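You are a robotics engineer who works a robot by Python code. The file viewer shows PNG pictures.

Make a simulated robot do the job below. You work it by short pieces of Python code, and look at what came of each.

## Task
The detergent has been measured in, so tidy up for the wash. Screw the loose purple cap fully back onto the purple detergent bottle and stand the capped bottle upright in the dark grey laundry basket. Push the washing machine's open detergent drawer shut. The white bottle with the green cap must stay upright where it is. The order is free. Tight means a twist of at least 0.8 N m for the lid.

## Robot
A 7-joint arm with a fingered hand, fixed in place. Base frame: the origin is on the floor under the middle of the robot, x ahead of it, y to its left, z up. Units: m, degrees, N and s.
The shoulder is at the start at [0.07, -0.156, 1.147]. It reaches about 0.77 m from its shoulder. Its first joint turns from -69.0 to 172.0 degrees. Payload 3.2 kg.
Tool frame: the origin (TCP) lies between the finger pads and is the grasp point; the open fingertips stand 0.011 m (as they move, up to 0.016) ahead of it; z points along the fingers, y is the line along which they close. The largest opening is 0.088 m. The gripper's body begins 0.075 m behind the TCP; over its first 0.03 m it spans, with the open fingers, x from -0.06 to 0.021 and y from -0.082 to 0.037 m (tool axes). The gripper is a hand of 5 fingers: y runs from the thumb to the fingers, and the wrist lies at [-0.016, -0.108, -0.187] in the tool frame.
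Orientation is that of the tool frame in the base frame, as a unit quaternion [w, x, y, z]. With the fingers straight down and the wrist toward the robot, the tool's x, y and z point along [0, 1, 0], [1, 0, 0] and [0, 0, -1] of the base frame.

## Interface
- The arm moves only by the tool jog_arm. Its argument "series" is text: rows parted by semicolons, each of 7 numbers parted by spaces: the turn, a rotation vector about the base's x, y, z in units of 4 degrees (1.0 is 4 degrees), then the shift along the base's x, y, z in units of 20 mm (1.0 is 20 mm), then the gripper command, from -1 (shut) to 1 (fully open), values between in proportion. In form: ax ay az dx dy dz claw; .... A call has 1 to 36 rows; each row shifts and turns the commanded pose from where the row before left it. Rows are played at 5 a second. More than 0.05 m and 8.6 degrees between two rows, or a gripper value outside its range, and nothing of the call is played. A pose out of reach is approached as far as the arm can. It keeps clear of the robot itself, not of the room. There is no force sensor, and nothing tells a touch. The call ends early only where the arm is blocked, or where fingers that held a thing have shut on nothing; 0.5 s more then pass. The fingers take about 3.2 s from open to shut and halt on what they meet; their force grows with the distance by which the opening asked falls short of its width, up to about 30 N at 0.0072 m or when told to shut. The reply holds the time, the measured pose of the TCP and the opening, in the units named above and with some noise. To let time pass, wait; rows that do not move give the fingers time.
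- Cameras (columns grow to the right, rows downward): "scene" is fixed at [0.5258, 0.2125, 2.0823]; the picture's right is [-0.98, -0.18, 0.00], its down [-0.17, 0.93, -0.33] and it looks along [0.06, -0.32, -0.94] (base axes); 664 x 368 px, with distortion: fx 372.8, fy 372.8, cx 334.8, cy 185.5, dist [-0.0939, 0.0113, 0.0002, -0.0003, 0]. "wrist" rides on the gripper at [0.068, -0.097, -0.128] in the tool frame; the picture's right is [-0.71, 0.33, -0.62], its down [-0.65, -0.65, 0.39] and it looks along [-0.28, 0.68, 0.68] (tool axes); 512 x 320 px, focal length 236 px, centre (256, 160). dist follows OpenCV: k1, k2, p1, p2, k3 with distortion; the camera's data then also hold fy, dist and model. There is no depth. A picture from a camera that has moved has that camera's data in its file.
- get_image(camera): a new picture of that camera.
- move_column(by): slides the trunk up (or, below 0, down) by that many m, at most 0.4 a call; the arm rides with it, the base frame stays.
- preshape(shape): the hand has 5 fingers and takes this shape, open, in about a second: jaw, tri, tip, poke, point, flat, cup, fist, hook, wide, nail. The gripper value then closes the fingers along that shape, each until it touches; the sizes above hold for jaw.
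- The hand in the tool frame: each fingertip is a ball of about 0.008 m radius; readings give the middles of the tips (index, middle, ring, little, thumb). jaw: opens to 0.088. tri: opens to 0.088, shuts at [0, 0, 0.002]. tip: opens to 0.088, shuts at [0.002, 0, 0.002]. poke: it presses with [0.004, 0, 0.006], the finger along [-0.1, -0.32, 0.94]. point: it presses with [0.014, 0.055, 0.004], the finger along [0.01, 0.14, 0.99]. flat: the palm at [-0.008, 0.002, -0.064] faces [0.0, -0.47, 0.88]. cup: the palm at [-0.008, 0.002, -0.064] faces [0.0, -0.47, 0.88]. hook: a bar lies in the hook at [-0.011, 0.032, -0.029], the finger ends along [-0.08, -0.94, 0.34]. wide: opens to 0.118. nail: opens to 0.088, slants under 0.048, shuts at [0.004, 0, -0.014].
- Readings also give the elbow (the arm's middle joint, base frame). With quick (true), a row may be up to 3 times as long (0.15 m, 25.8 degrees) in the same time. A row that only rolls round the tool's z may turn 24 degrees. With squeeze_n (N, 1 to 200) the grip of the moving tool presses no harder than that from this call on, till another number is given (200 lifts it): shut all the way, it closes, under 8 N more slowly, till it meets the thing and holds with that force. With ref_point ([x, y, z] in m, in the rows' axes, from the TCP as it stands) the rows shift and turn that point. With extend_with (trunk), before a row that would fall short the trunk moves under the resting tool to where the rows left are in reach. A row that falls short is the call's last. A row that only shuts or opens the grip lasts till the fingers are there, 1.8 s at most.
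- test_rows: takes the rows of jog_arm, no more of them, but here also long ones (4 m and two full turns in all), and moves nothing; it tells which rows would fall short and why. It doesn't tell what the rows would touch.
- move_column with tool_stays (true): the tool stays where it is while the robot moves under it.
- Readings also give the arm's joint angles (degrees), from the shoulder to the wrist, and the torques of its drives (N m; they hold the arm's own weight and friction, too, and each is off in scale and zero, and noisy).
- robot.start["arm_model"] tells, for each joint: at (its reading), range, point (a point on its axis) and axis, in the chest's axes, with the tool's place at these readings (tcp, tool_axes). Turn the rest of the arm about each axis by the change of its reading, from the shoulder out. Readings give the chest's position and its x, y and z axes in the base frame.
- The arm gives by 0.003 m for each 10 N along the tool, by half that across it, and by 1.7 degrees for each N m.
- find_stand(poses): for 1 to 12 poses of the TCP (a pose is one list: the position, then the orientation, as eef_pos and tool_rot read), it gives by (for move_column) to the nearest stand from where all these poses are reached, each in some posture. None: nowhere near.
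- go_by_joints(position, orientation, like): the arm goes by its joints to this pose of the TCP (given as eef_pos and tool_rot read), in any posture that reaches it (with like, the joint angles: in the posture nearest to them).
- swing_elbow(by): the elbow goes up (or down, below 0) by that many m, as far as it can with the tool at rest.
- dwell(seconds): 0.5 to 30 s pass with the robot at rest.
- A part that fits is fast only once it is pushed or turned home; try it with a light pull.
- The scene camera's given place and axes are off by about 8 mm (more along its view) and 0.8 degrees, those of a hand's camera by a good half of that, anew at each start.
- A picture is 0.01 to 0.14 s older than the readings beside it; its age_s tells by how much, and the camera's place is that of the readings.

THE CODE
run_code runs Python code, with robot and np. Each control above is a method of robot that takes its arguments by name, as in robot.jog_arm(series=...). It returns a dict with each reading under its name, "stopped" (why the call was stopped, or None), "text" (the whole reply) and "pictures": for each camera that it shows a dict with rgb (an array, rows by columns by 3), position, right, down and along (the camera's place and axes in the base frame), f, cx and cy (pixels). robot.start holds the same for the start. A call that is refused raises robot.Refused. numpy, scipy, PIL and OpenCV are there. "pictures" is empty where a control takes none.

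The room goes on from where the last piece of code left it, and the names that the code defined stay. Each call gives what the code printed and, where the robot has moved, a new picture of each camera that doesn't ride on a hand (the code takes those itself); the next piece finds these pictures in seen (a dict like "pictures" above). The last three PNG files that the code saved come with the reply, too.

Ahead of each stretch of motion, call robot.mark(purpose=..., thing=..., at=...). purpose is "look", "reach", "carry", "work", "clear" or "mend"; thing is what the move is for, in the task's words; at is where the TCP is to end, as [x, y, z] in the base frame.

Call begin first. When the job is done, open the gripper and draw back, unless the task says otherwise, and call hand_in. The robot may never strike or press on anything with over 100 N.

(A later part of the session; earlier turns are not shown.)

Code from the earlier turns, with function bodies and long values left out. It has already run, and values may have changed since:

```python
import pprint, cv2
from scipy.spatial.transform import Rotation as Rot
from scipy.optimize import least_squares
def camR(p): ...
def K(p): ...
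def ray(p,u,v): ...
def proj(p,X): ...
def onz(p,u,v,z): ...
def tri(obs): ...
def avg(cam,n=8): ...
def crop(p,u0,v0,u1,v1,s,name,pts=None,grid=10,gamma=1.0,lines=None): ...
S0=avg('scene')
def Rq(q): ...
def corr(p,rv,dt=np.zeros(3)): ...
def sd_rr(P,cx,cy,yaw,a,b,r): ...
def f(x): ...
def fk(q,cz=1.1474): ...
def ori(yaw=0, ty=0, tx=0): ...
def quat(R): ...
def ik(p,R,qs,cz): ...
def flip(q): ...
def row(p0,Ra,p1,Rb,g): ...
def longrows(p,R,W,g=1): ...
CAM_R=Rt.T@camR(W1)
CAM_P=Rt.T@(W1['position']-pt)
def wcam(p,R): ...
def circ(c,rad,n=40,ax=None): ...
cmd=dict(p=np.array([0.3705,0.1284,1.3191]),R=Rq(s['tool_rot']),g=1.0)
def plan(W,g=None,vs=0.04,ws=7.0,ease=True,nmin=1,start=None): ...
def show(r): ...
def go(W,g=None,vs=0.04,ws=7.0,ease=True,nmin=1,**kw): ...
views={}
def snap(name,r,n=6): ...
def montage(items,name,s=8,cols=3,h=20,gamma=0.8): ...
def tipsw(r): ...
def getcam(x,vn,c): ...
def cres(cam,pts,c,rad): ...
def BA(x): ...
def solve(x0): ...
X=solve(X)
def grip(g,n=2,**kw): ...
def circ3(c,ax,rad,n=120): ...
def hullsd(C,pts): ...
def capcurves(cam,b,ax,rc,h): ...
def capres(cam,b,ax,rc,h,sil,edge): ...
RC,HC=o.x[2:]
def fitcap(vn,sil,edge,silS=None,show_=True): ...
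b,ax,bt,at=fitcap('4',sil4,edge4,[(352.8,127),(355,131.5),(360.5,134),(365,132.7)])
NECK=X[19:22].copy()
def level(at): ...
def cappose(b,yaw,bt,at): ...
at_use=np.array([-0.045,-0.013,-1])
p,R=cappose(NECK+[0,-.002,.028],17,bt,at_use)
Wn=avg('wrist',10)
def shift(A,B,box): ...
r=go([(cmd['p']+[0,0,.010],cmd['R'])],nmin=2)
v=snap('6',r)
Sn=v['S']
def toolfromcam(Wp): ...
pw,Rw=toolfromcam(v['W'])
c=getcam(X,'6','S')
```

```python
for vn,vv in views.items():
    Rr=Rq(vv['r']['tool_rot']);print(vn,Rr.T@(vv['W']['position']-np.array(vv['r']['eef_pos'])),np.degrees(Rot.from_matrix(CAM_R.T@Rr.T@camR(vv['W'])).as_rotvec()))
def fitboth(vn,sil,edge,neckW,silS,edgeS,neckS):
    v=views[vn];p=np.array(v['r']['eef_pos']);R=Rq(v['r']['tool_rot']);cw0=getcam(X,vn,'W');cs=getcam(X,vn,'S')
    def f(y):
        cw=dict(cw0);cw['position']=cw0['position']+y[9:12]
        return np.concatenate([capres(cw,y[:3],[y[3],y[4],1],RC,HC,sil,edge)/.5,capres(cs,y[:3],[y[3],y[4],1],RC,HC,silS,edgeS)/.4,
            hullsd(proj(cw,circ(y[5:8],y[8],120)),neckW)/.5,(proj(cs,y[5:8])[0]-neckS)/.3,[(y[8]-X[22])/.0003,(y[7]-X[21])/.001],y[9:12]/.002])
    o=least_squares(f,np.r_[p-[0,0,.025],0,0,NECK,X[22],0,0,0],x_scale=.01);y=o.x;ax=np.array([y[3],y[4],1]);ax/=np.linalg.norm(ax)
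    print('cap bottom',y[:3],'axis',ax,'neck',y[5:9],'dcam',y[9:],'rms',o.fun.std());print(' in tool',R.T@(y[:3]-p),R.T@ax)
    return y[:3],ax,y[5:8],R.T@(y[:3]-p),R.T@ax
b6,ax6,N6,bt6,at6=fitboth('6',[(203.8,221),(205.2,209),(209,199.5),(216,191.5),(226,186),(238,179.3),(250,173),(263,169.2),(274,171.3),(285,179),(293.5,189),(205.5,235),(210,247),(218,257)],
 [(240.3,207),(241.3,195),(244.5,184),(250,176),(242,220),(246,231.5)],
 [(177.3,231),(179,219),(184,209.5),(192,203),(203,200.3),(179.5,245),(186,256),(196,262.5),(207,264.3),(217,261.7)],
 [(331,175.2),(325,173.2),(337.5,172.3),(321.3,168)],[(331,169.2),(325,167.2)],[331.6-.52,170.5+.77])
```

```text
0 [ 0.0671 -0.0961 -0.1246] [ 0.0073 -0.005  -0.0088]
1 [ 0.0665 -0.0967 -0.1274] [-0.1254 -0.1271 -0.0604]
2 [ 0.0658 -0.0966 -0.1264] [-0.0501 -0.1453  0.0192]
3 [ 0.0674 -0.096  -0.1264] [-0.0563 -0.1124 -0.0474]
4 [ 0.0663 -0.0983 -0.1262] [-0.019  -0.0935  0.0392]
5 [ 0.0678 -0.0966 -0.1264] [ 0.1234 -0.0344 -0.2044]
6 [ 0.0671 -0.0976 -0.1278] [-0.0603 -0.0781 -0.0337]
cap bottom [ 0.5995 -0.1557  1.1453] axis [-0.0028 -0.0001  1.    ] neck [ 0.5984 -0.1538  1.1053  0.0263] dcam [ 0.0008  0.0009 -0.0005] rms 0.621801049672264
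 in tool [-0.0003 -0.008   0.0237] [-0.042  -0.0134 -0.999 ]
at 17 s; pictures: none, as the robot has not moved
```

```python
def jac(q,cz,pt=None):
    p,R,P,A=fk(np.array(q),cz); pt=p if pt is None else pt
    return np.vstack([np.cross(A,pt-P).T,A.T])
SIG=np.array([.7,.7,.45,.45,.12,.12,.06])
def wrench(r,tau0,mprior=1.0):
    J=jac(r['joint angles'],r['chest position'][2]); d=np.array(r['joint torques'])-tau0
    A=np.vstack([J.T/SIG[:,None],np.diag([1/20,1/20,1/20,1/.5,1/.5,1/mprior])]); w=np.linalg.lstsq(A,np.r_[d/SIG,np.zeros(6)],rcond=None)[0]
    return w  # what the hand exerts
LOG=[]
tau0=np.array(r['joint torques'])-[.6,.5,.4,-.4,0,0,0]
robot.mark(purpose='carry',thing='purple cap',at=[0.606,-0.150,1.135])
r=go([(cmd['p']+[-.0011,.0019,-.005],cmd['R']),(cmd['p']+[-.0011,.0019,-.016],cmd['R'])],vs=0.006)
w=wrench(r,tau0);print('wrench',w)
while w[2]>-5 and cmd['p'][2]>1.131:
    r=go([(cmd['p']+[0,0,-.005],cmd['R'])],vs=0.006); w=wrench(r,tau0);print('wrench',w)
v=snap('7',r); pw=np.array(r['eef_pos']);Rw=Rq(r['tool_rot'])
def overlay(vn,bt,at,N):
    v=views[vn];pw=np.array(v['r']['eef_pos']);Rw=Rq(v['r']['tool_rot'])
    c=getcam(X,vn,'W');crop(v['W'],160,150,310,290,8,'a.png',gamma=.7,lines=capcurves(c,pw+Rw@bt,Rw@at,RC,HC)[::3]+[proj(c,circ(N,X[22]))])
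    crop(v['W'],160,150,310,290,8,'b.png',gamma=.7)
    crop(v['S'],295,125,375,225,10,'c.png',gamma=.7)
overlay('7',bt6,at6,N6)
for n,box in dict(label=(325,195,360,216),left=(300,170,316,196),handle=(342,176,360,200)).items(): print(n,shift(views['6']['S'],v['S'],box))
```

```text
t 17.9 stopped None pos [ 0.6035 -0.1501  1.153 ] err mm [-0.3236  1.456   0.2075] rot err [ 0.07 -0.02 -0.07] open 0.0399
  q [119.3, 47.8, 72.0, 81.6, 96.4, 62.7, -163.7] tau [11.67, -2.07, 6.96, -2.23, -0.49, -1.14, 0.02] chest [0.0001, -0.0016, 1.2118]
wrench [ 3.5665 -0.6089  1.2042  0.0787  0.2818  0.1603]
t 18.6 stopped None pos [ 0.603  -0.1496  1.1482] err mm [-0.8236  1.956   0.4075] rot err [ 0.07 -0.02 -0.07] open 0.0392
  q [119.0, 48.2, 71.8, 82.2, 95.9, 62.1, -163.3] tau [11.57, -1.31, 6.69, -2.16, -0.44, -1.03, -0.02] chest [0.0003, -0.0015, 1.2119]
wrench [ 2.517  -1.6868  0.7594  0.2624  0.1745  0.2737]
t 19.2 stopped None pos [ 0.6042 -0.1499  1.1437] err mm [0.3764 1.656  0.9075] rot err [ 0.07 -0.02 -0.07] open 0.0402
  q [118.6, 48.4, 71.5, 82.6, 95.6, 61.4, -163.1] tau [11.6, -1.09, 6.67, -1.89, -0.51, -0.95, 0.01] chest [0.0005, -0.0014, 1.2119]
wrench [ 1.5668 -1.6158  0.6247  0.1794  0.016   0.1487]
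t 19.8 stopped None pos [ 0.6043 -0.15    1.1378] err mm [0.4764 1.556  0.0075] rot err [ 0.07 -0.02 -0.07] open 0.0407
  q [118.3, 48.7, 71.2, 83.2, 95.2, 60.8, -162.6] tau [11.47, -2.07, 6.8, -2.42, -0.48, -1.05, -0.05] chest [0.0002, -0.0014, 1.2119]
wrench [ 3.8721 -1.0801  0.9561  0.1213  0.3941  0.2777]
t 20.6 stopped None pos [ 0.6041 -0.1492  1.1334] err mm [0.2764 2.356  0.6075] rot err [ 0.04  0.14 -0.08] open 0.0384
  q [117.9, 48.8, 70.9, 83.5, 94.9, 60.3, -162.4] tau [11.42, -2.15, 6.8, -2.48, -0.54, -1.05, -0.02] chest [-0.0002, -0.0014, 1.2119]
wrench [ 4.1742 -0.9191  0.87    0.0623  0.4009  0.2055]
t 21.3 stopped None pos [ 0.6034 -0.1503  1.1275] err mm [-0.4236  1.256  -0.2925] rot err [ 0.05  0.14 -0.17] open 0.0385
  q [117.5, 49.0, 70.5, 83.9, 94.5, 59.6, -162.1] tau [11.6, -2.52, 7.28, -2.38, -0.46, -1.32, -0.01] chest [-0.0004, -0.0018, 1.2119]
wrench [ 4.945  -0.042   1.2351  0.0834  0.4044  0.248 ]
label (array([-0.07,  0.02]), 0.998)
left (array([-0.08,  0.04]), 0.999)
handle (array([-0.08,  0.04]), 0.999)
at 21 s; pictures: scene, a.png, b.png, c.png
```

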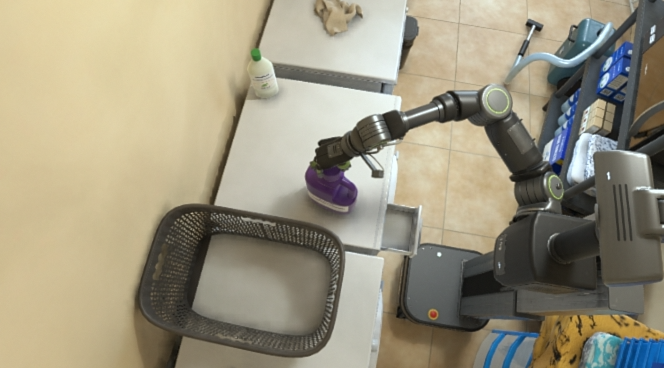

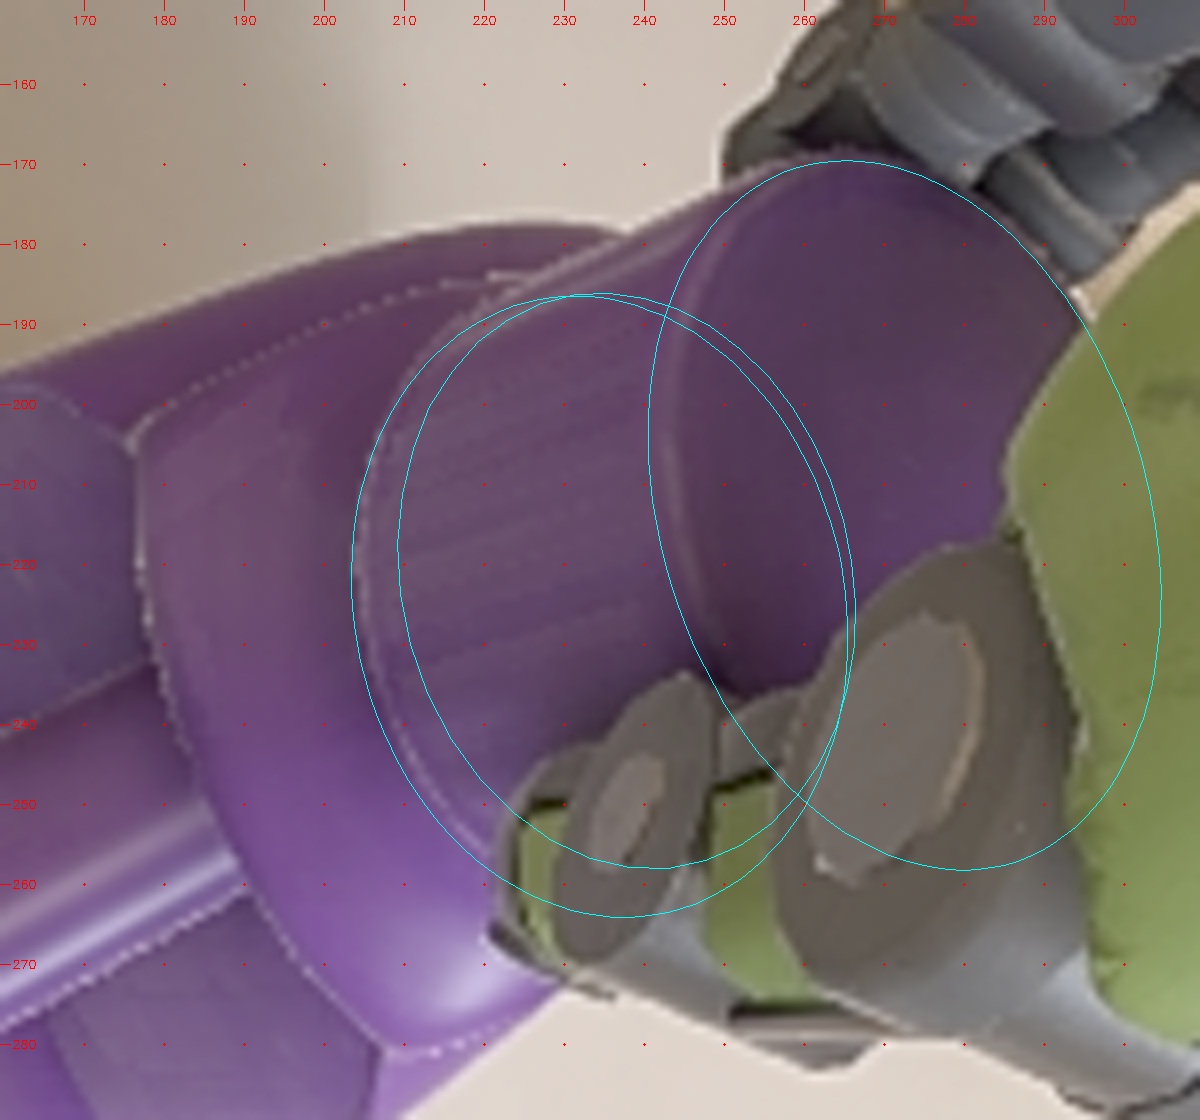

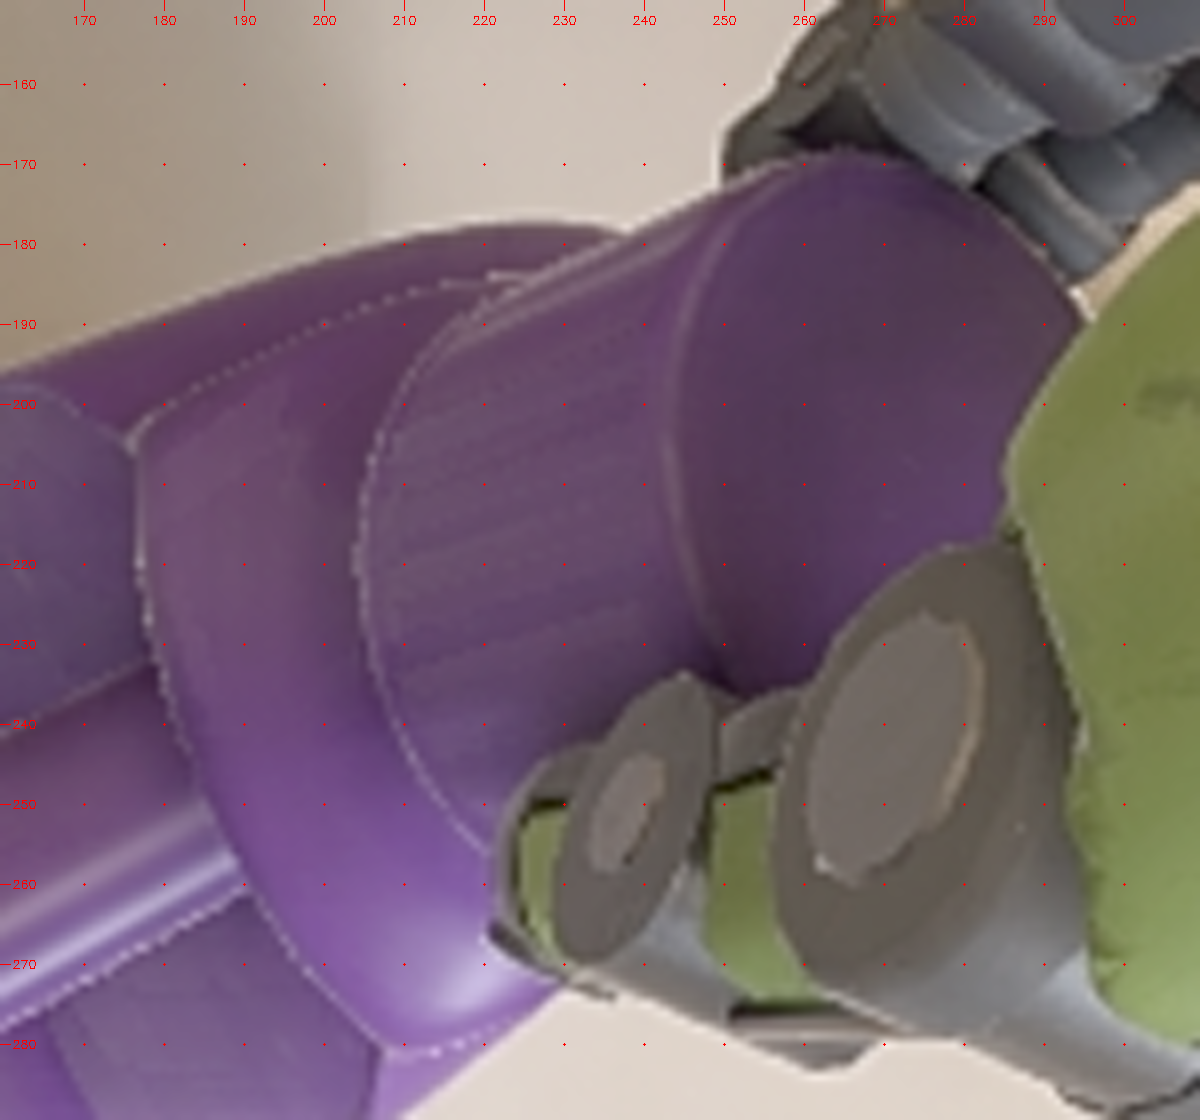

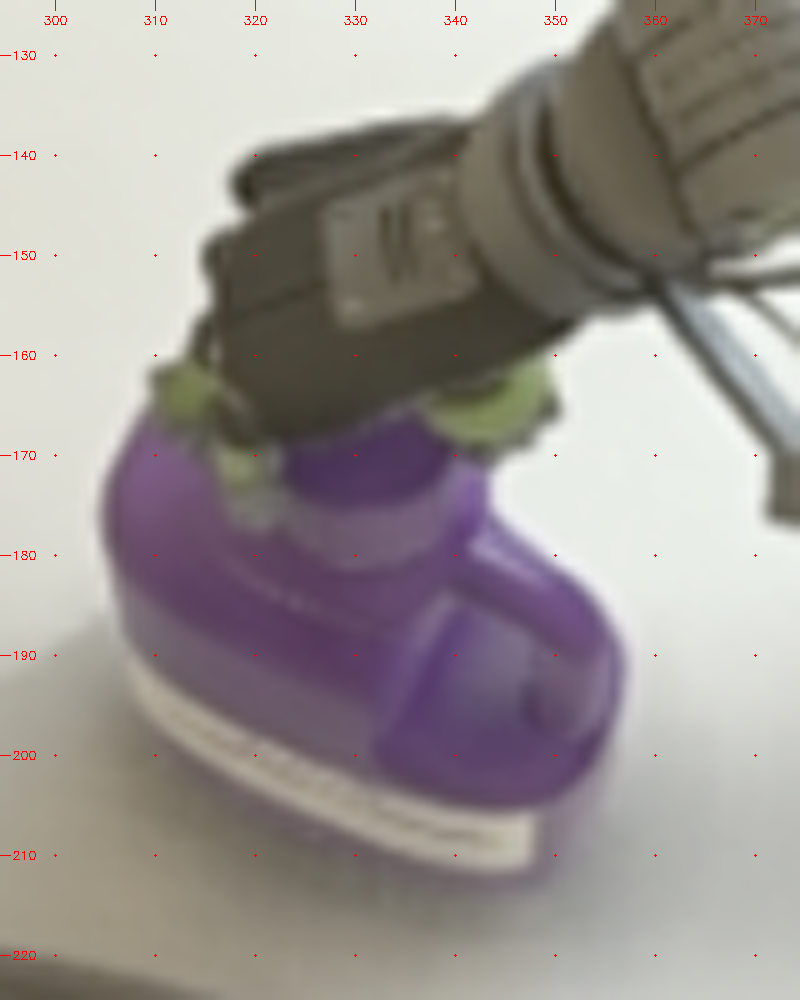

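```python
for i in range(4):
    r=go([(cmd['p']+[-.0004 if i<2 else 0,0,-.003],cmd['R'])],vs=0.006); w=wrench(r,tau0);print('wrench',w)
    if w[2]<-3: break
v=snap('8',r); overlay('8',bt6,at6,N6); print(r['text'])
def bshift(Sn,ref='6'):
    for n,box in dict(label=(325,195,360,216),left=(300,170,316,196),handle=(342,176,360,200)).items():
        try: print(n,shift(views[ref]['S'],Sn,box),end='; ')
        except Exception as e: print(n,'fail',end='; ')
    print()
bshift(v['S'])
```

```text
t 21.8 stopped None pos [ 0.6035 -0.1492  1.1269] err mm [0.0764 2.356  2.1075] rot err [ 0.04  0.14 -0.08] open 0.038
  q [117.4, 49.2, 70.4, 84.3, 94.3, 59.5, -162.0] tau [10.84, -1.28, 6.3, -1.62, -0.49, -1.16, 0.06] chest [0.0001, -0.0014, 1.2119]
wrench [ 2.8881 -0.6872 -1.2352  0.2113 -0.0826  0.1148]
t 22.2 stopped None pos [ 0.6033 -0.1492  1.1268] err mm [0.2764 2.356  5.0075] rot err [ 0.16 -0.09 -0.07] open 0.038
  q [117.4, 49.2, 70.4, 84.4, 94.2, 59.3, -161.9] tau [9.2, -1.41, 4.97, -0.97, -0.31, -0.74, 0.03] chest [-0.0003, -0.0015, 1.212]
wrench [ 1.9593 -0.4411 -4.3489  0.1947 -0.098   0.1096]
time_s: 22.2
eef_pos: [0.6033, -0.1492, 1.1268]
tool_rot: [0.014, 0.595, 0.803, -0.017]
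opening: 0.038
shape: tri
fingertips: [[0.0097, 0.025, 0.0024], [-0.0096, 0.0282, 0.0031], [-0.0284, -0.003, -0.0562], [-0.0418, -0.0056, -0.0596], [0.0005, -0.0374, 0.0022]]
joint angles: [117.4, 49.2, 70.4, 84.4, 94.2, 59.3, -161.9]
joint torques: [9.2, -1.41, 4.97, -0.97, -0.31, -0.74, 0.03]
elbow: [0.2361, -0.326, 1.288]
joints allow a turn about the tool's z of: [110.0, 0.0]
trunk travel left (down, up): [-0.839, 0.001]
chest position: [-0.0003, -0.0015, 1.212]
chest axes: [[1.0, 0.0, 0.0001], [0.0, 1.0, 0.0012], [-0.0001, -0.0012, 1.0]]
label (array([-0.15,  0.06]), 0.998); left (array([-0.15,  0.06]), 0.999); handle (array([-0.15,  0.07]), 0.999);
at 22 s; pictures: scene, a.png, b.png, c.png
```

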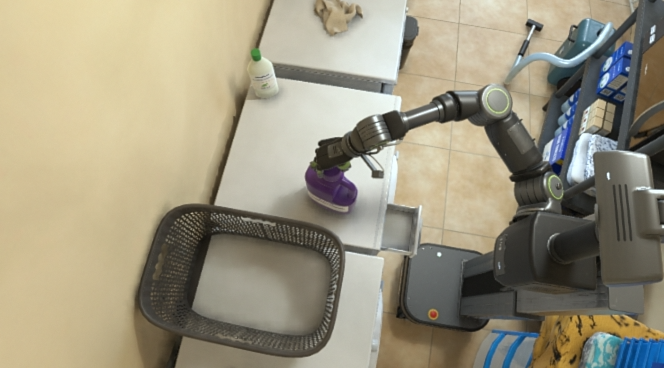

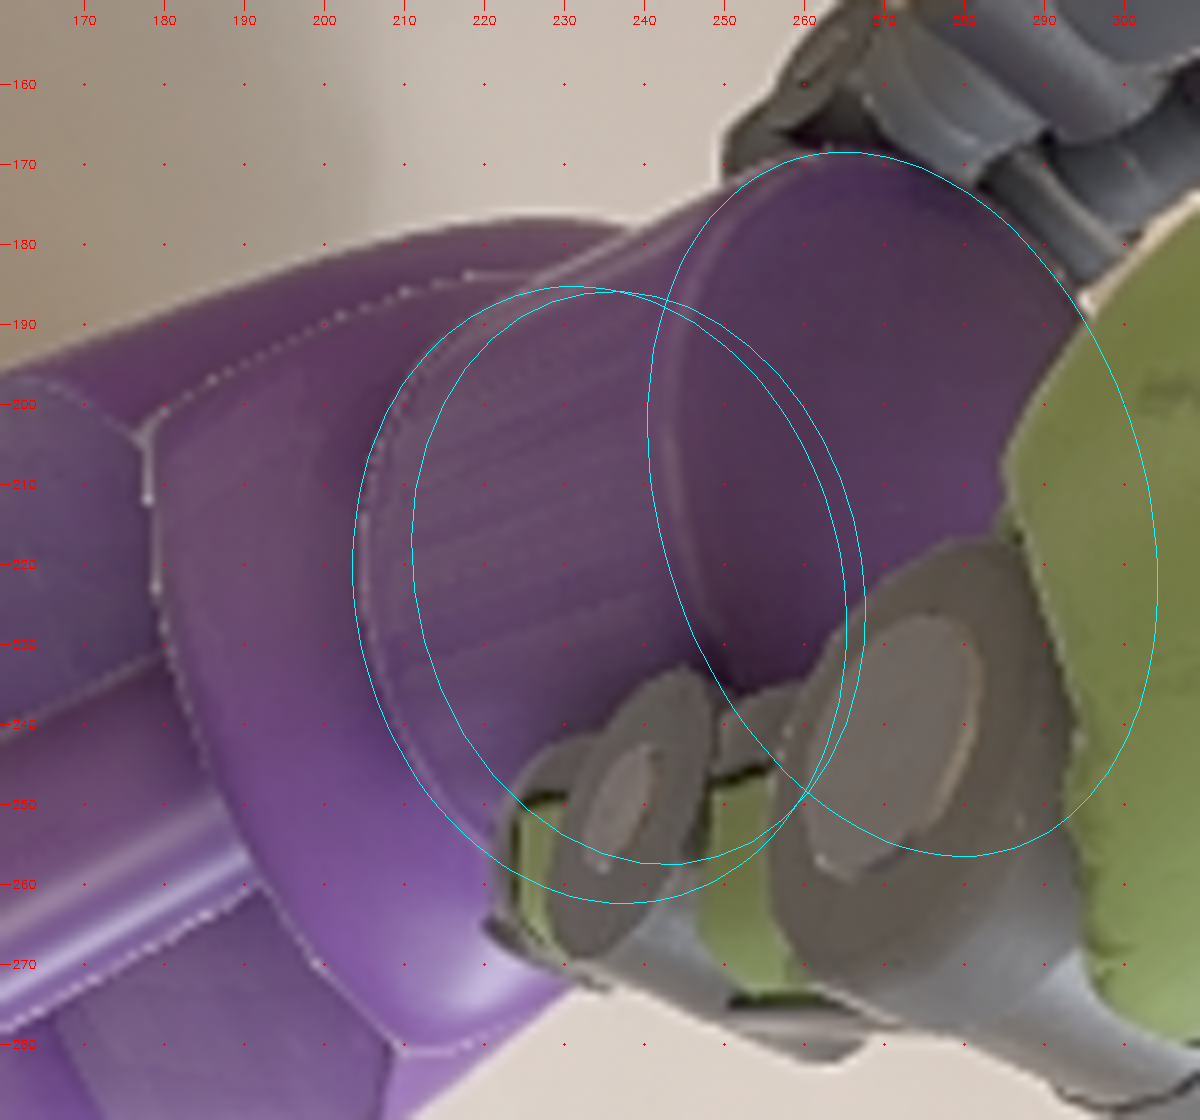

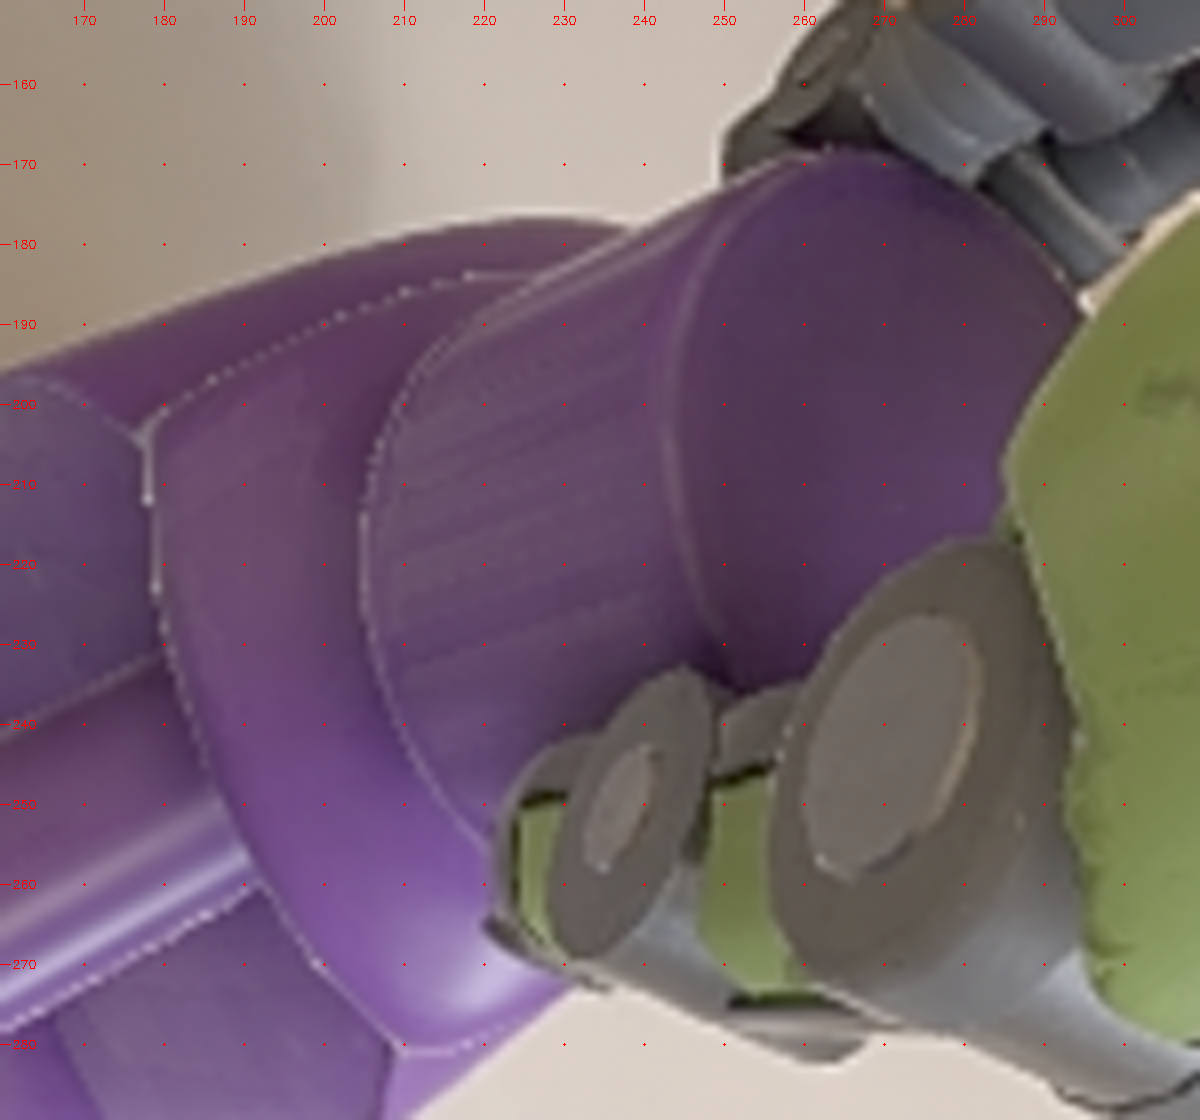

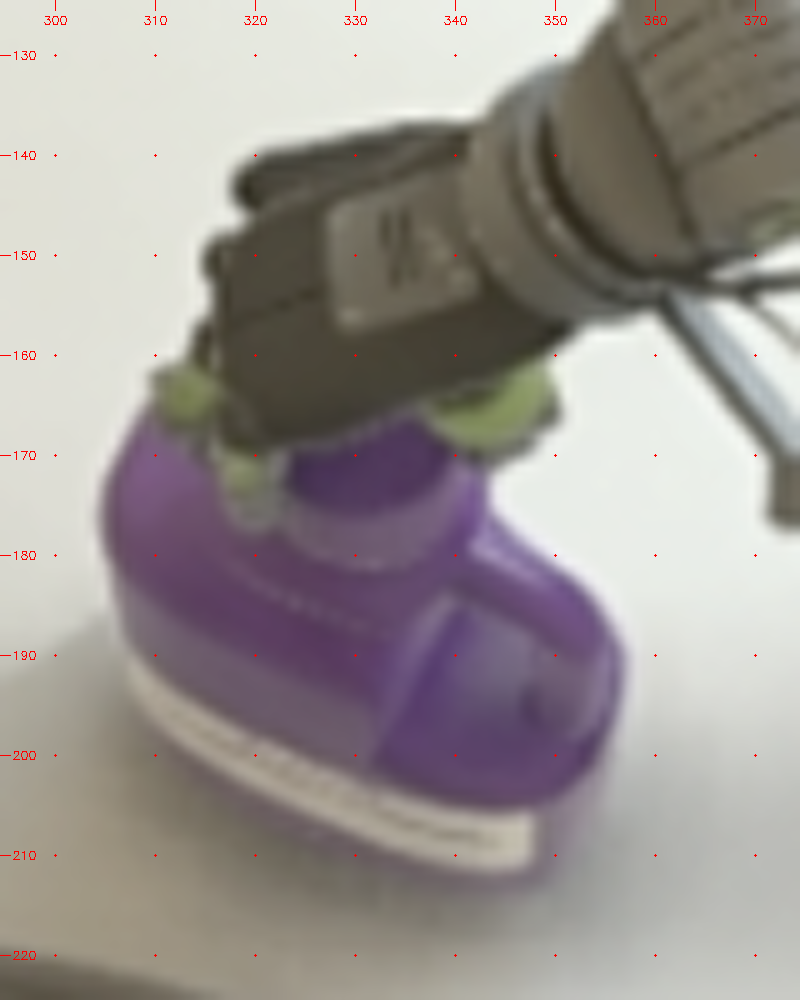

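```python
def arc(c,dyaw,dz=0,n=None):
    n=n or max(2,int(abs(dyaw)/5)); W=[]
    for t in np.linspace(0,1,n+1)[1:]:
        Z=Rot.from_euler('z',dyaw*t,degrees=True).as_matrix(); W.append((c+Z@(cmd['p']-c)+[0,0,dz*t],Z@cmd['R']))
    return W
AXC=cmd['p']+cmd['R']@np.array([-.0008,-.0075,.0235]); print(AXC)
robot.mark(purpose='work',thing='purple cap',at=[0.597,-0.161,1.126])
r=go(arc(AXC,-52,-.0005),ws=7.4); w=wrench(r,tau0);print('wrench',w)
Sn=avg('scene',3); bshift(Sn)
if abs(r['joint torques'][6])<.35 and not r['stopped']:
    r=go(arc(AXC,-55,-.0005),ws=7.4); w=wrench(r,tau0);print('wrench',w)
v=snap('9',r); overlay('9',bt6,at6,N6); print(r['text']); bshift(v['S'])
```

```text
[ 0.5961 -0.1556  1.0985]
t 24.4 stopped None pos [ 0.6043 -0.1549  1.1248] err mm [0.7418 3.6683 3.5075] rot err [ 0.43 -0.41  0.18] open 0.0384
  q [121.2, 34.7, 63.7, 80.9, 80.1, 80.3, -102.1] tau [8.12, -0.69, 3.1, -1.43, 0.04, 0.81, -0.07] chest [0.0003, -0.0006, 1.2127]
wrench [-2.0529 -4.13   -5.1186 -0.1626  0.3175 -0.2767]
label (array([-0.04, -0.02]), 0.946); left (array([ 0.09, -0.29]), 0.999); handle (array([-0.3 ,  1.88]), 0.709); 
t 26.6 stopped None pos [ 0.5999 -0.1631  1.1253] err mm [1.9444 0.3144 4.5075] rot err [ 0.29 -0.4  -0.01] open 0.038
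  q [111.3, 8.3, 61.5, 38.9, 89.5, 107.9, -70.8] tau [8.66, -1.21, 2.28, -0.86, 0.86, 0.71, -0.19] chest [0.0011, -0.0017, 1.2126]
wrench [-6.4218 -4.083  -7.4163  0.3001  0.2361 -0.1054]
time_s: 26.6
eef_pos: [0.5999, -0.1631, 1.1253]
tool_rot: [-0.009, 1.0, 0.0, -0.019]
opening: 0.038
shape: tri
fingertips: [[0.0085, 0.0263, 0.0032], [-0.0107, 0.0272, 0.0031], [-0.0284, -0.003, -0.0562], [-0.0418, -0.0056, -0.0596], [0.003, -0.0387, 0.0023]]
joint angles: [111.3, 8.3, 61.5, 38.9, 89.5, 107.9, -70.8]
joint torques: [8.66, -1.21, 2.28, -0.86, 0.86, 0.71, -0.19]
elbow: [0.3049, -0.167, 1.29]
joints allow a turn about the tool's z of: [0.0, -110.0]
trunk travel left (down, up): [-0.839, 0.001]
chest position: [0.0011, -0.0017, 1.2126]
chest axes: [[1.0, -0.0001, -0.0009], [0.0001, 1.0, 0.0013], [0.0009, -0.0013, 1.0]]
label (array([ 0.32, -0.21]), 0.926); left (array([ 1.9 , -1.53]), 0.837); handle (array([5.28, 8.27]), 0.504);
at 27 s; pictures: scene, a.png, b.png, c.png
```

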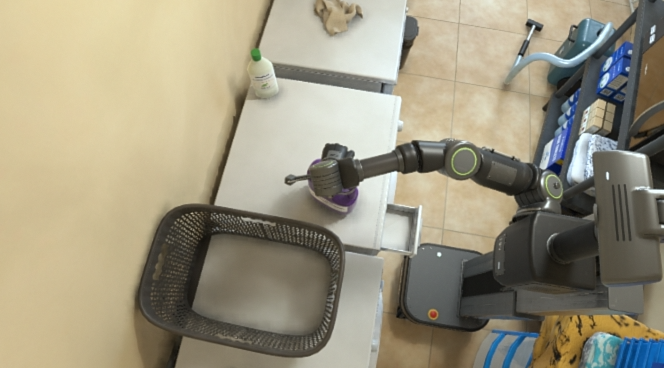

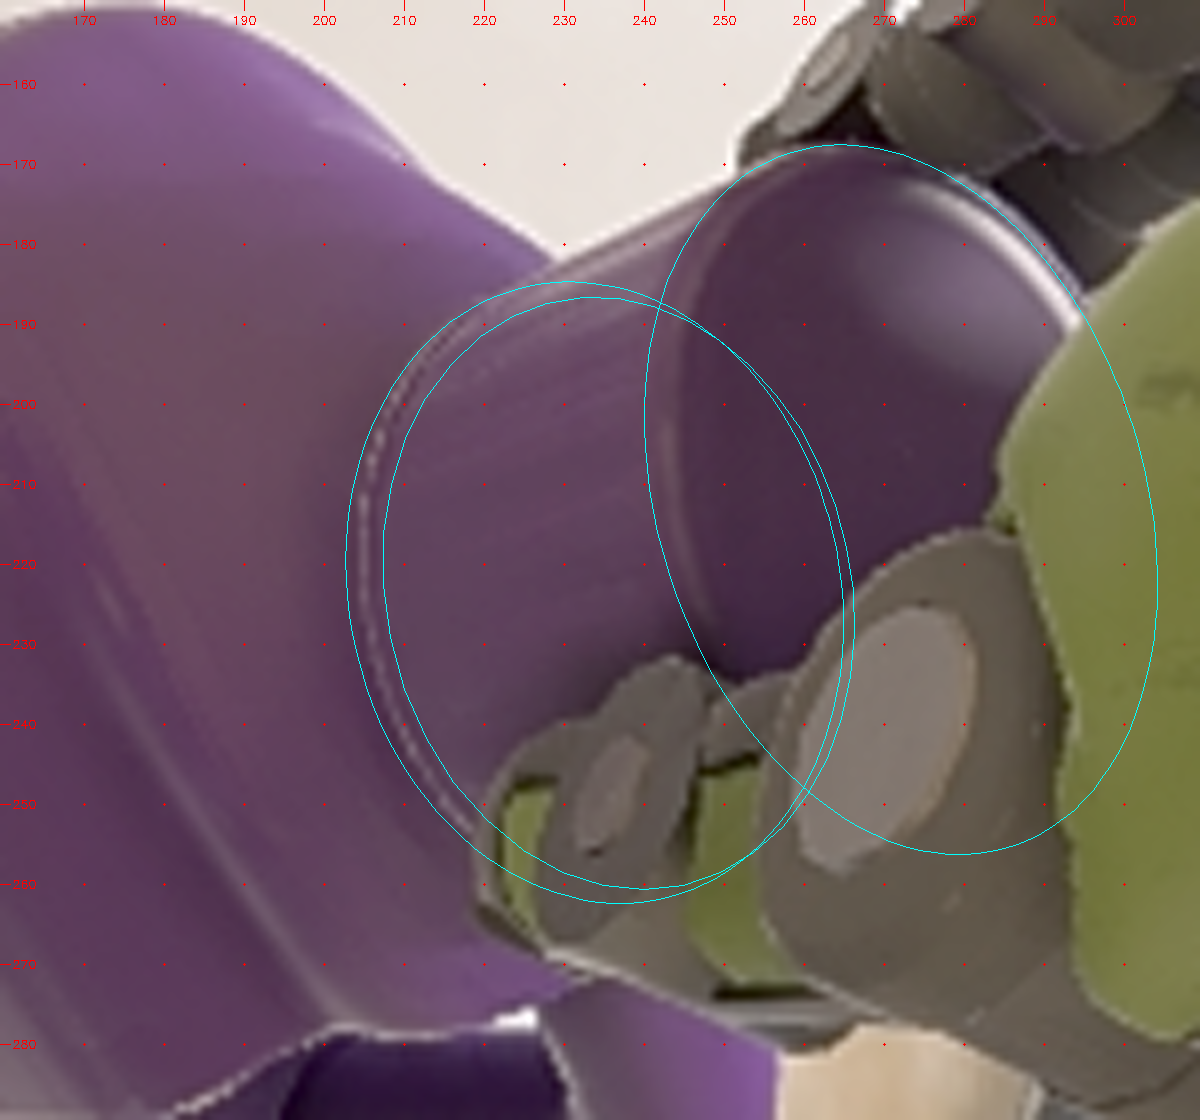

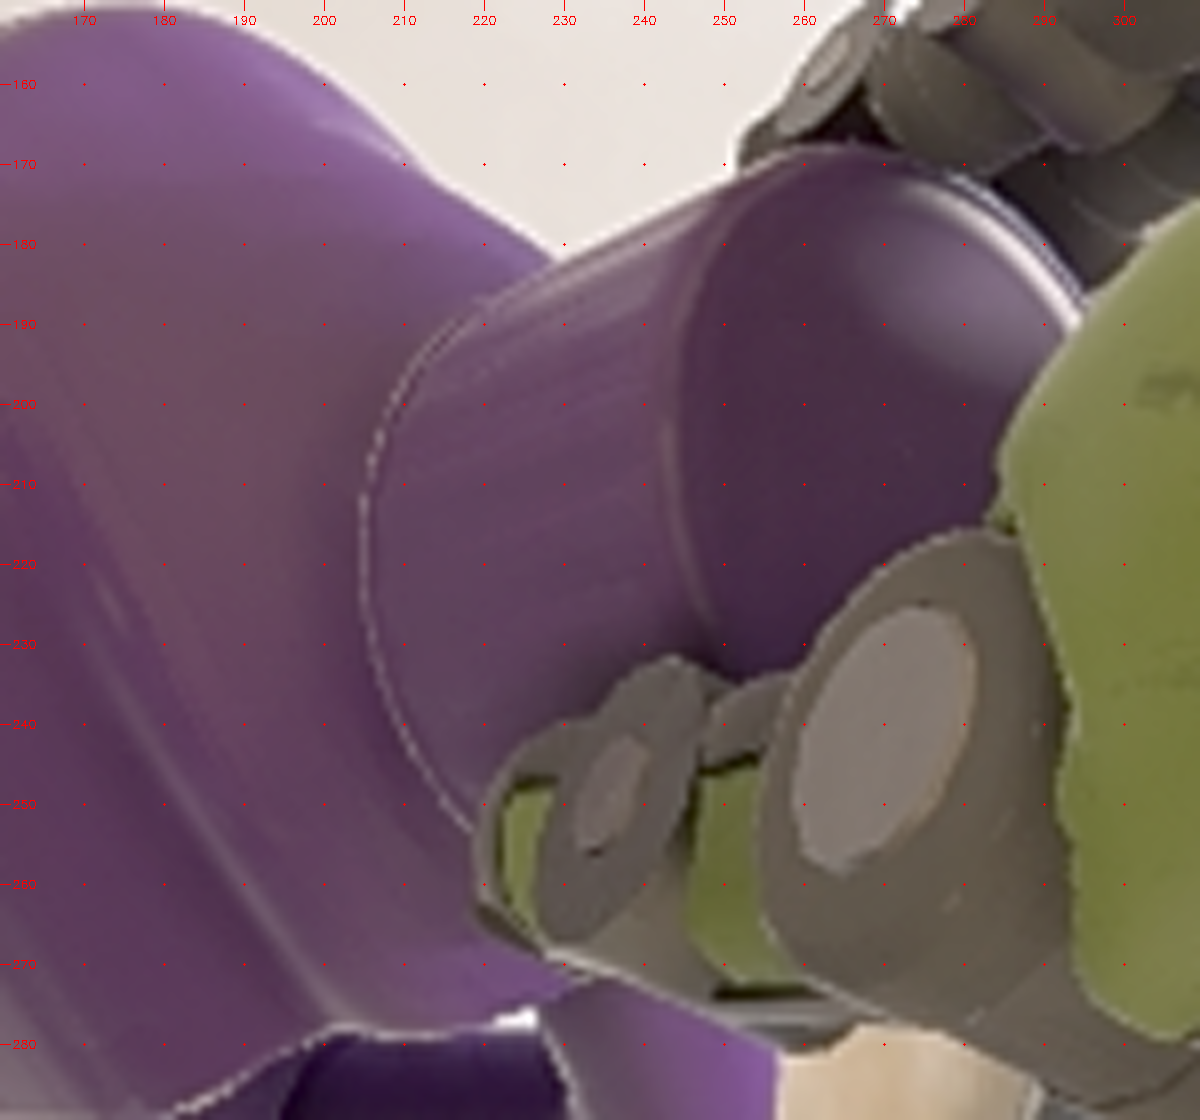

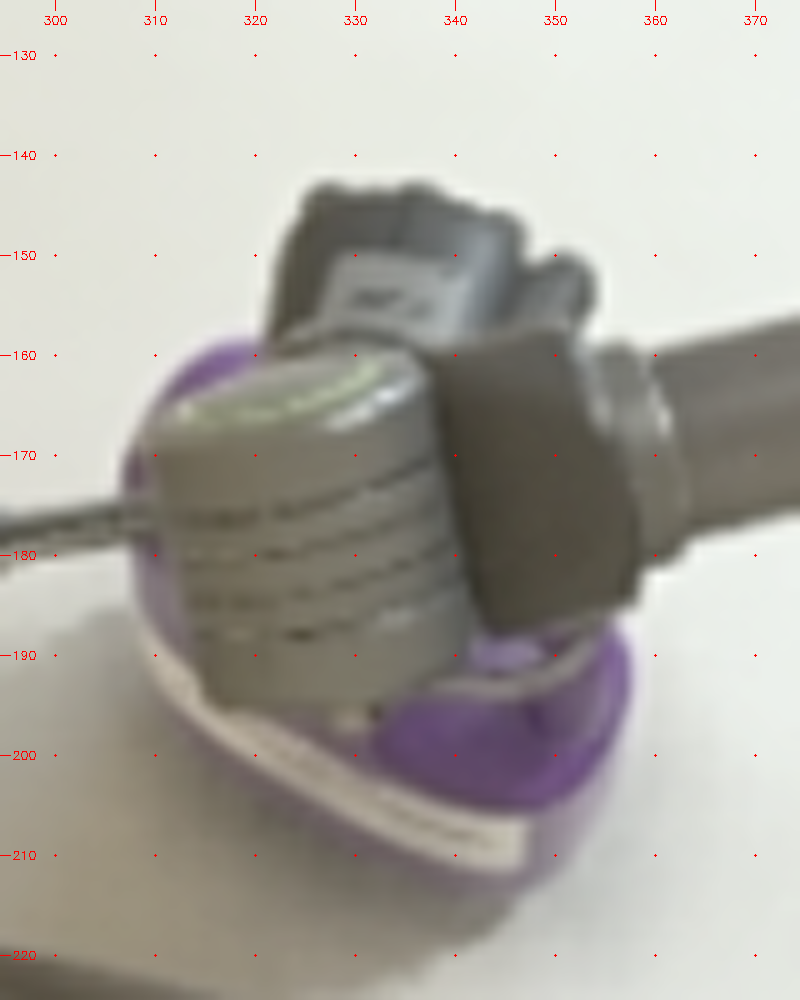

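```python
FREE=[views[k]['r'] for k in ('0','1','2','4','6')]
CAPXY=(np.array(r['eef_pos'])+Rq(r['tool_rot'])@np.array([-.0012,-.0072,0]))[:2]; print(CAPXY)
OFF=np.array([.0005,.0015,0])   # measured minus commanded in free air
def gp(yaw,z,yoff=-.003,ty=0,tx=0,xoff=0):
    R=ori(yaw,ty,tx); return np.r_[CAPXY,z]-ori(yaw)@np.array([xoff,yoff,0])-OFF,R
robot.mark(purpose='work',thing='purple cap',at=[0.601,-0.155,1.122])
r=go([(cmd['p']+[0,0,.003],cmd['R'])],g=-0.1)
r=grip(0.85,1); FREE.append(r); print(r['fingertips'])
v=snap('10',r)
crop(v['W'],100,130,320,320,6,'a.png',gamma=.7)
crop(v['S'],295,125,375,225,10,'c.png',gamma=.7)
```

```text
[ 0.5987 -0.1559]
t 27.4 stopped None pos [ 0.5998 -0.1636  1.1245] err mm [ 1.8444 -0.1856  0.7075] rot err [ 0.06 -0.06 -0.  ] open 0.0492
  q [111.3, 8.2, 61.4, 38.9, 89.6, 108.0, -70.9] tau [12.95, -0.64, 3.19, -2.04, 0.04, 0.9, -0.11] chest [0.0029, -0.001, 1.213]
t 29.5 stopped None pos [ 0.5976 -0.163   1.1238] err mm [-0.3556  0.4144  0.0075] rot err [ 0.17 -0.06 -0.  ] open 0.0835
  q [111.5, 8.7, 61.4, 40.0, 89.7, 108.1, -70.4] tau [14.34, 0.7, 2.76, -2.31, -0.64, 0.25, 0.03] chest [0.0021, -0.0004, 1.2136]
[[0.0094, 0.0474, -0.0002], [-0.0096, 0.0479, 0.0031], [-0.0279, -0.0057, -0.0471], [-0.0418, -0.0073, -0.0527], [-0.0006, -0.0503, 0.0038]]
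at 29 s; pictures: scene, a.png, c.png
```

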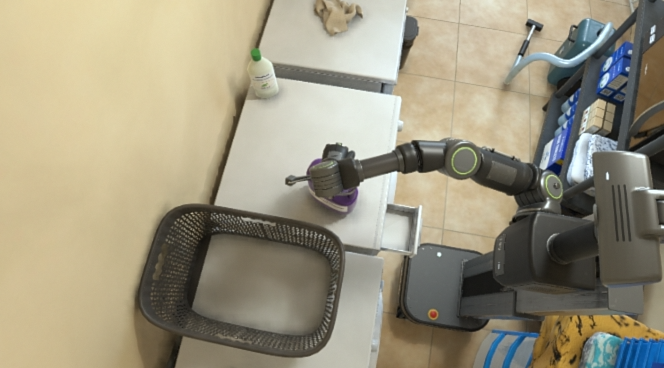

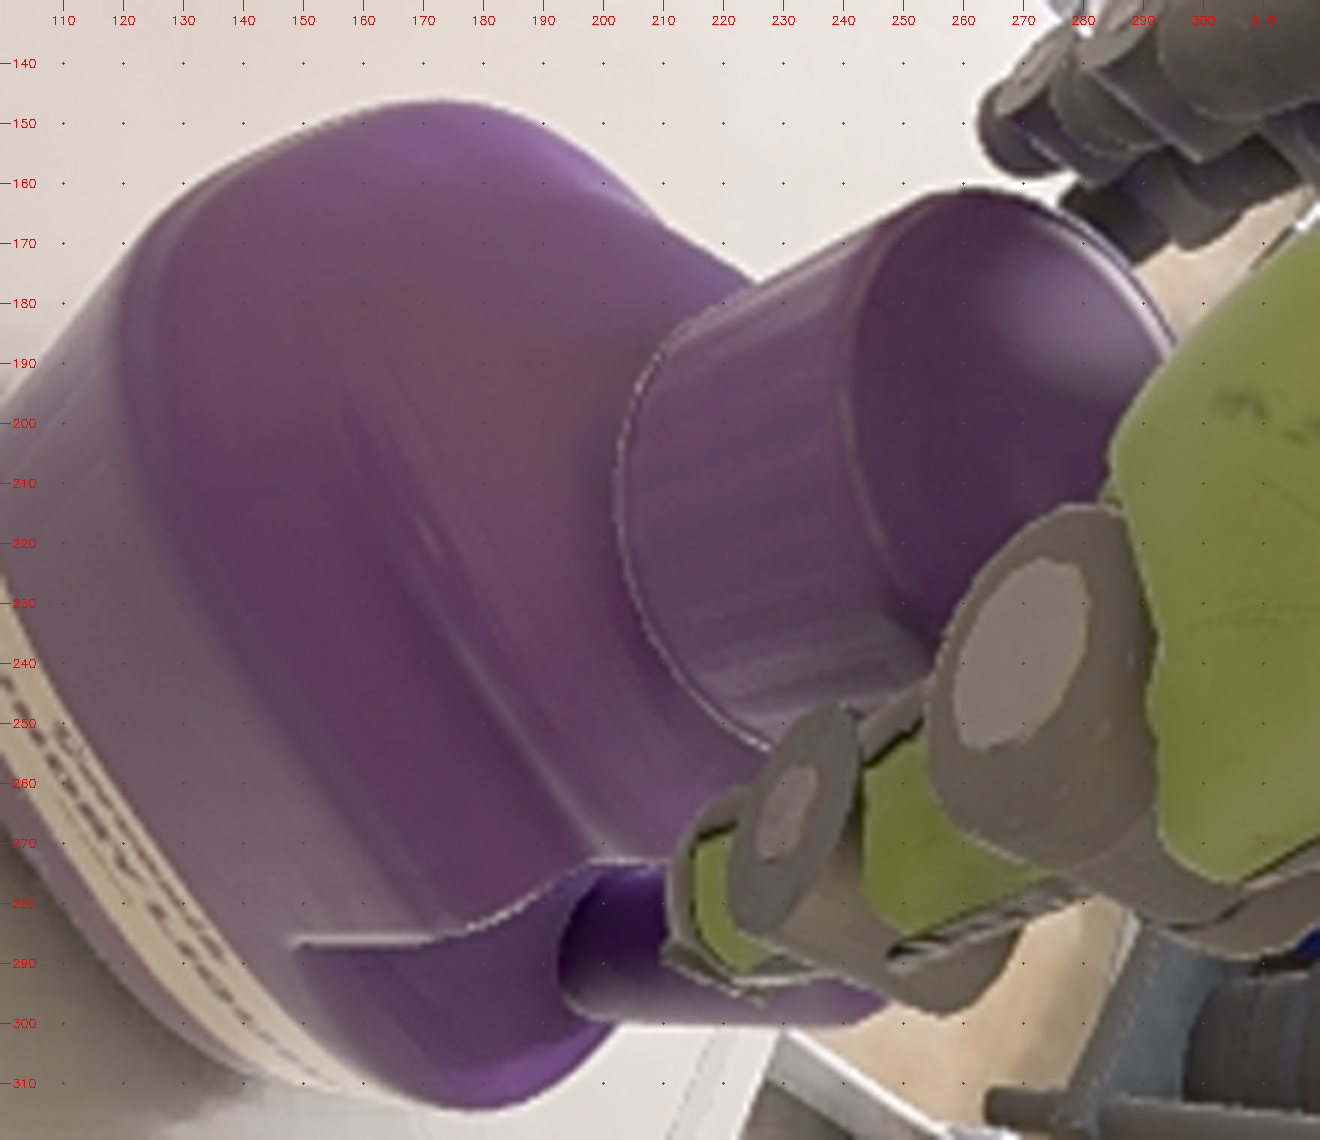

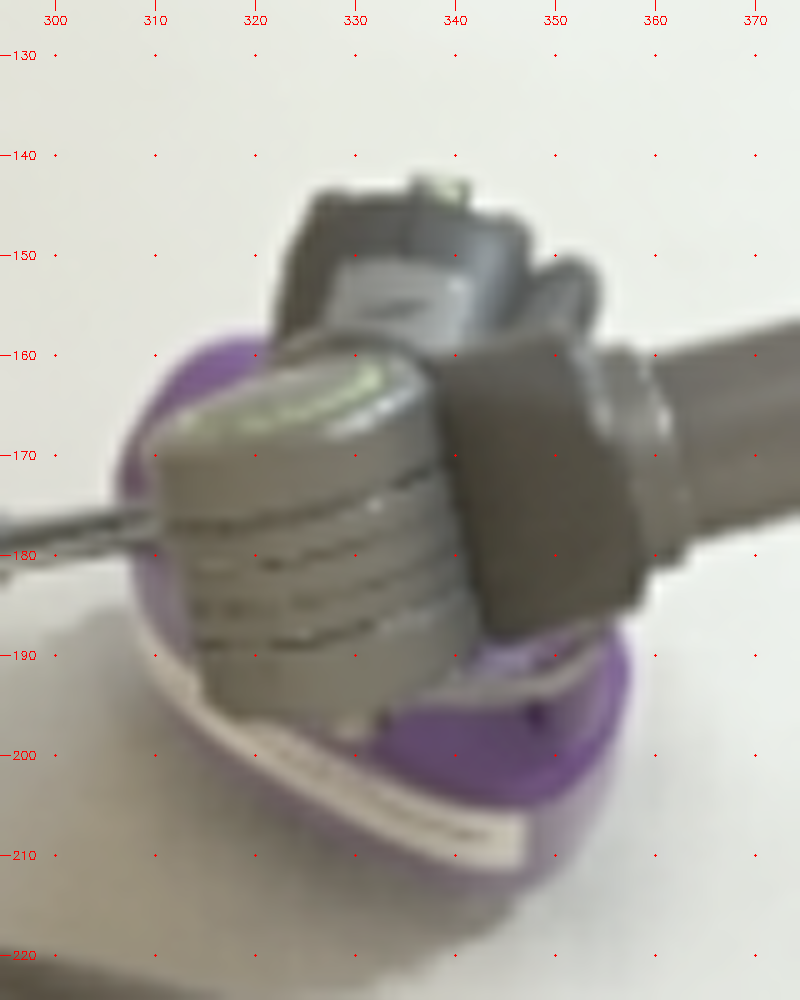

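```python
b,ax,_,_=fitcap('10',[(202,210),(203.5,199),(208,189),(215,182.3),(226,176.7),(240,168.7),(251,162.7),(262,160.5),(274,163.3),(286,173),(295,186),(204,226),(209,238),(217,248),(227,254.5)],[(240.5,197),(242,183),(246,171),(242.5,212),(248,227),(254,235)])
CAPXY=b[:2].copy()
W=[gp(y,1.121,yoff=-.003) for y in np.linspace(-72,18,6)]
r=go(W,ws=7.5,g=0.72); FREE.append(r)
v=snap('11',r)
c=getcam(X,'11','W')
crop(v['W'],100,130,320,320,6,'a.png',gamma=.7,lines=capcurves(c,b,[0,0,1],RC,HC)[::3])
crop(v['S'],295,125,375,225,10,'c.png',gamma=.7,lines=capcurves(getcam(X,'11','S'),b,[0,0,1],RC,HC)[::3]);bshift(v['S'])
print(r['fingertips'])
```

```text
10 bottom [ 0.6016 -0.1565  1.1013] axis [-0.0281 -0.004   0.9996] rms 0.5 sd [0.0002 0.0003 0.0004 0.0046 0.0044]
   in tool: bottom [ 0.005  -0.0062  0.0224] axis [-0.072  -0.012  -0.9973]
t 33.1 stopped None pos [ 0.6041 -0.1572  1.1201] err mm [ 0.1158 -0.1719 -0.9   ] rot err [-0.13 -0.19 -0.18] open 0.08
  q [117.4, 51.3, 69.3, 84.5, 97.2, 56.6, -164.7] tau [11.32, -1.34, 6.91, -1.41, -0.13, -0.87, -0.01] chest [0.0024, -0.0009, 1.2135]
label (array([ 0.4 , -0.46]), 0.97); left (array([ 1.53, -2.31]), 0.992); handle (array([ 0.56, -0.04]), 0.985); 
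[[0.01, 0.0446, -0.0006], [-0.0092, 0.0452, 0.0027], [-0.0283, -0.0041, -0.0478], [-0.0418, -0.0073, -0.0527], [0.0006, -0.0463, 0.0031]]
at 33 s; pictures: scene, a.png, c.png
```

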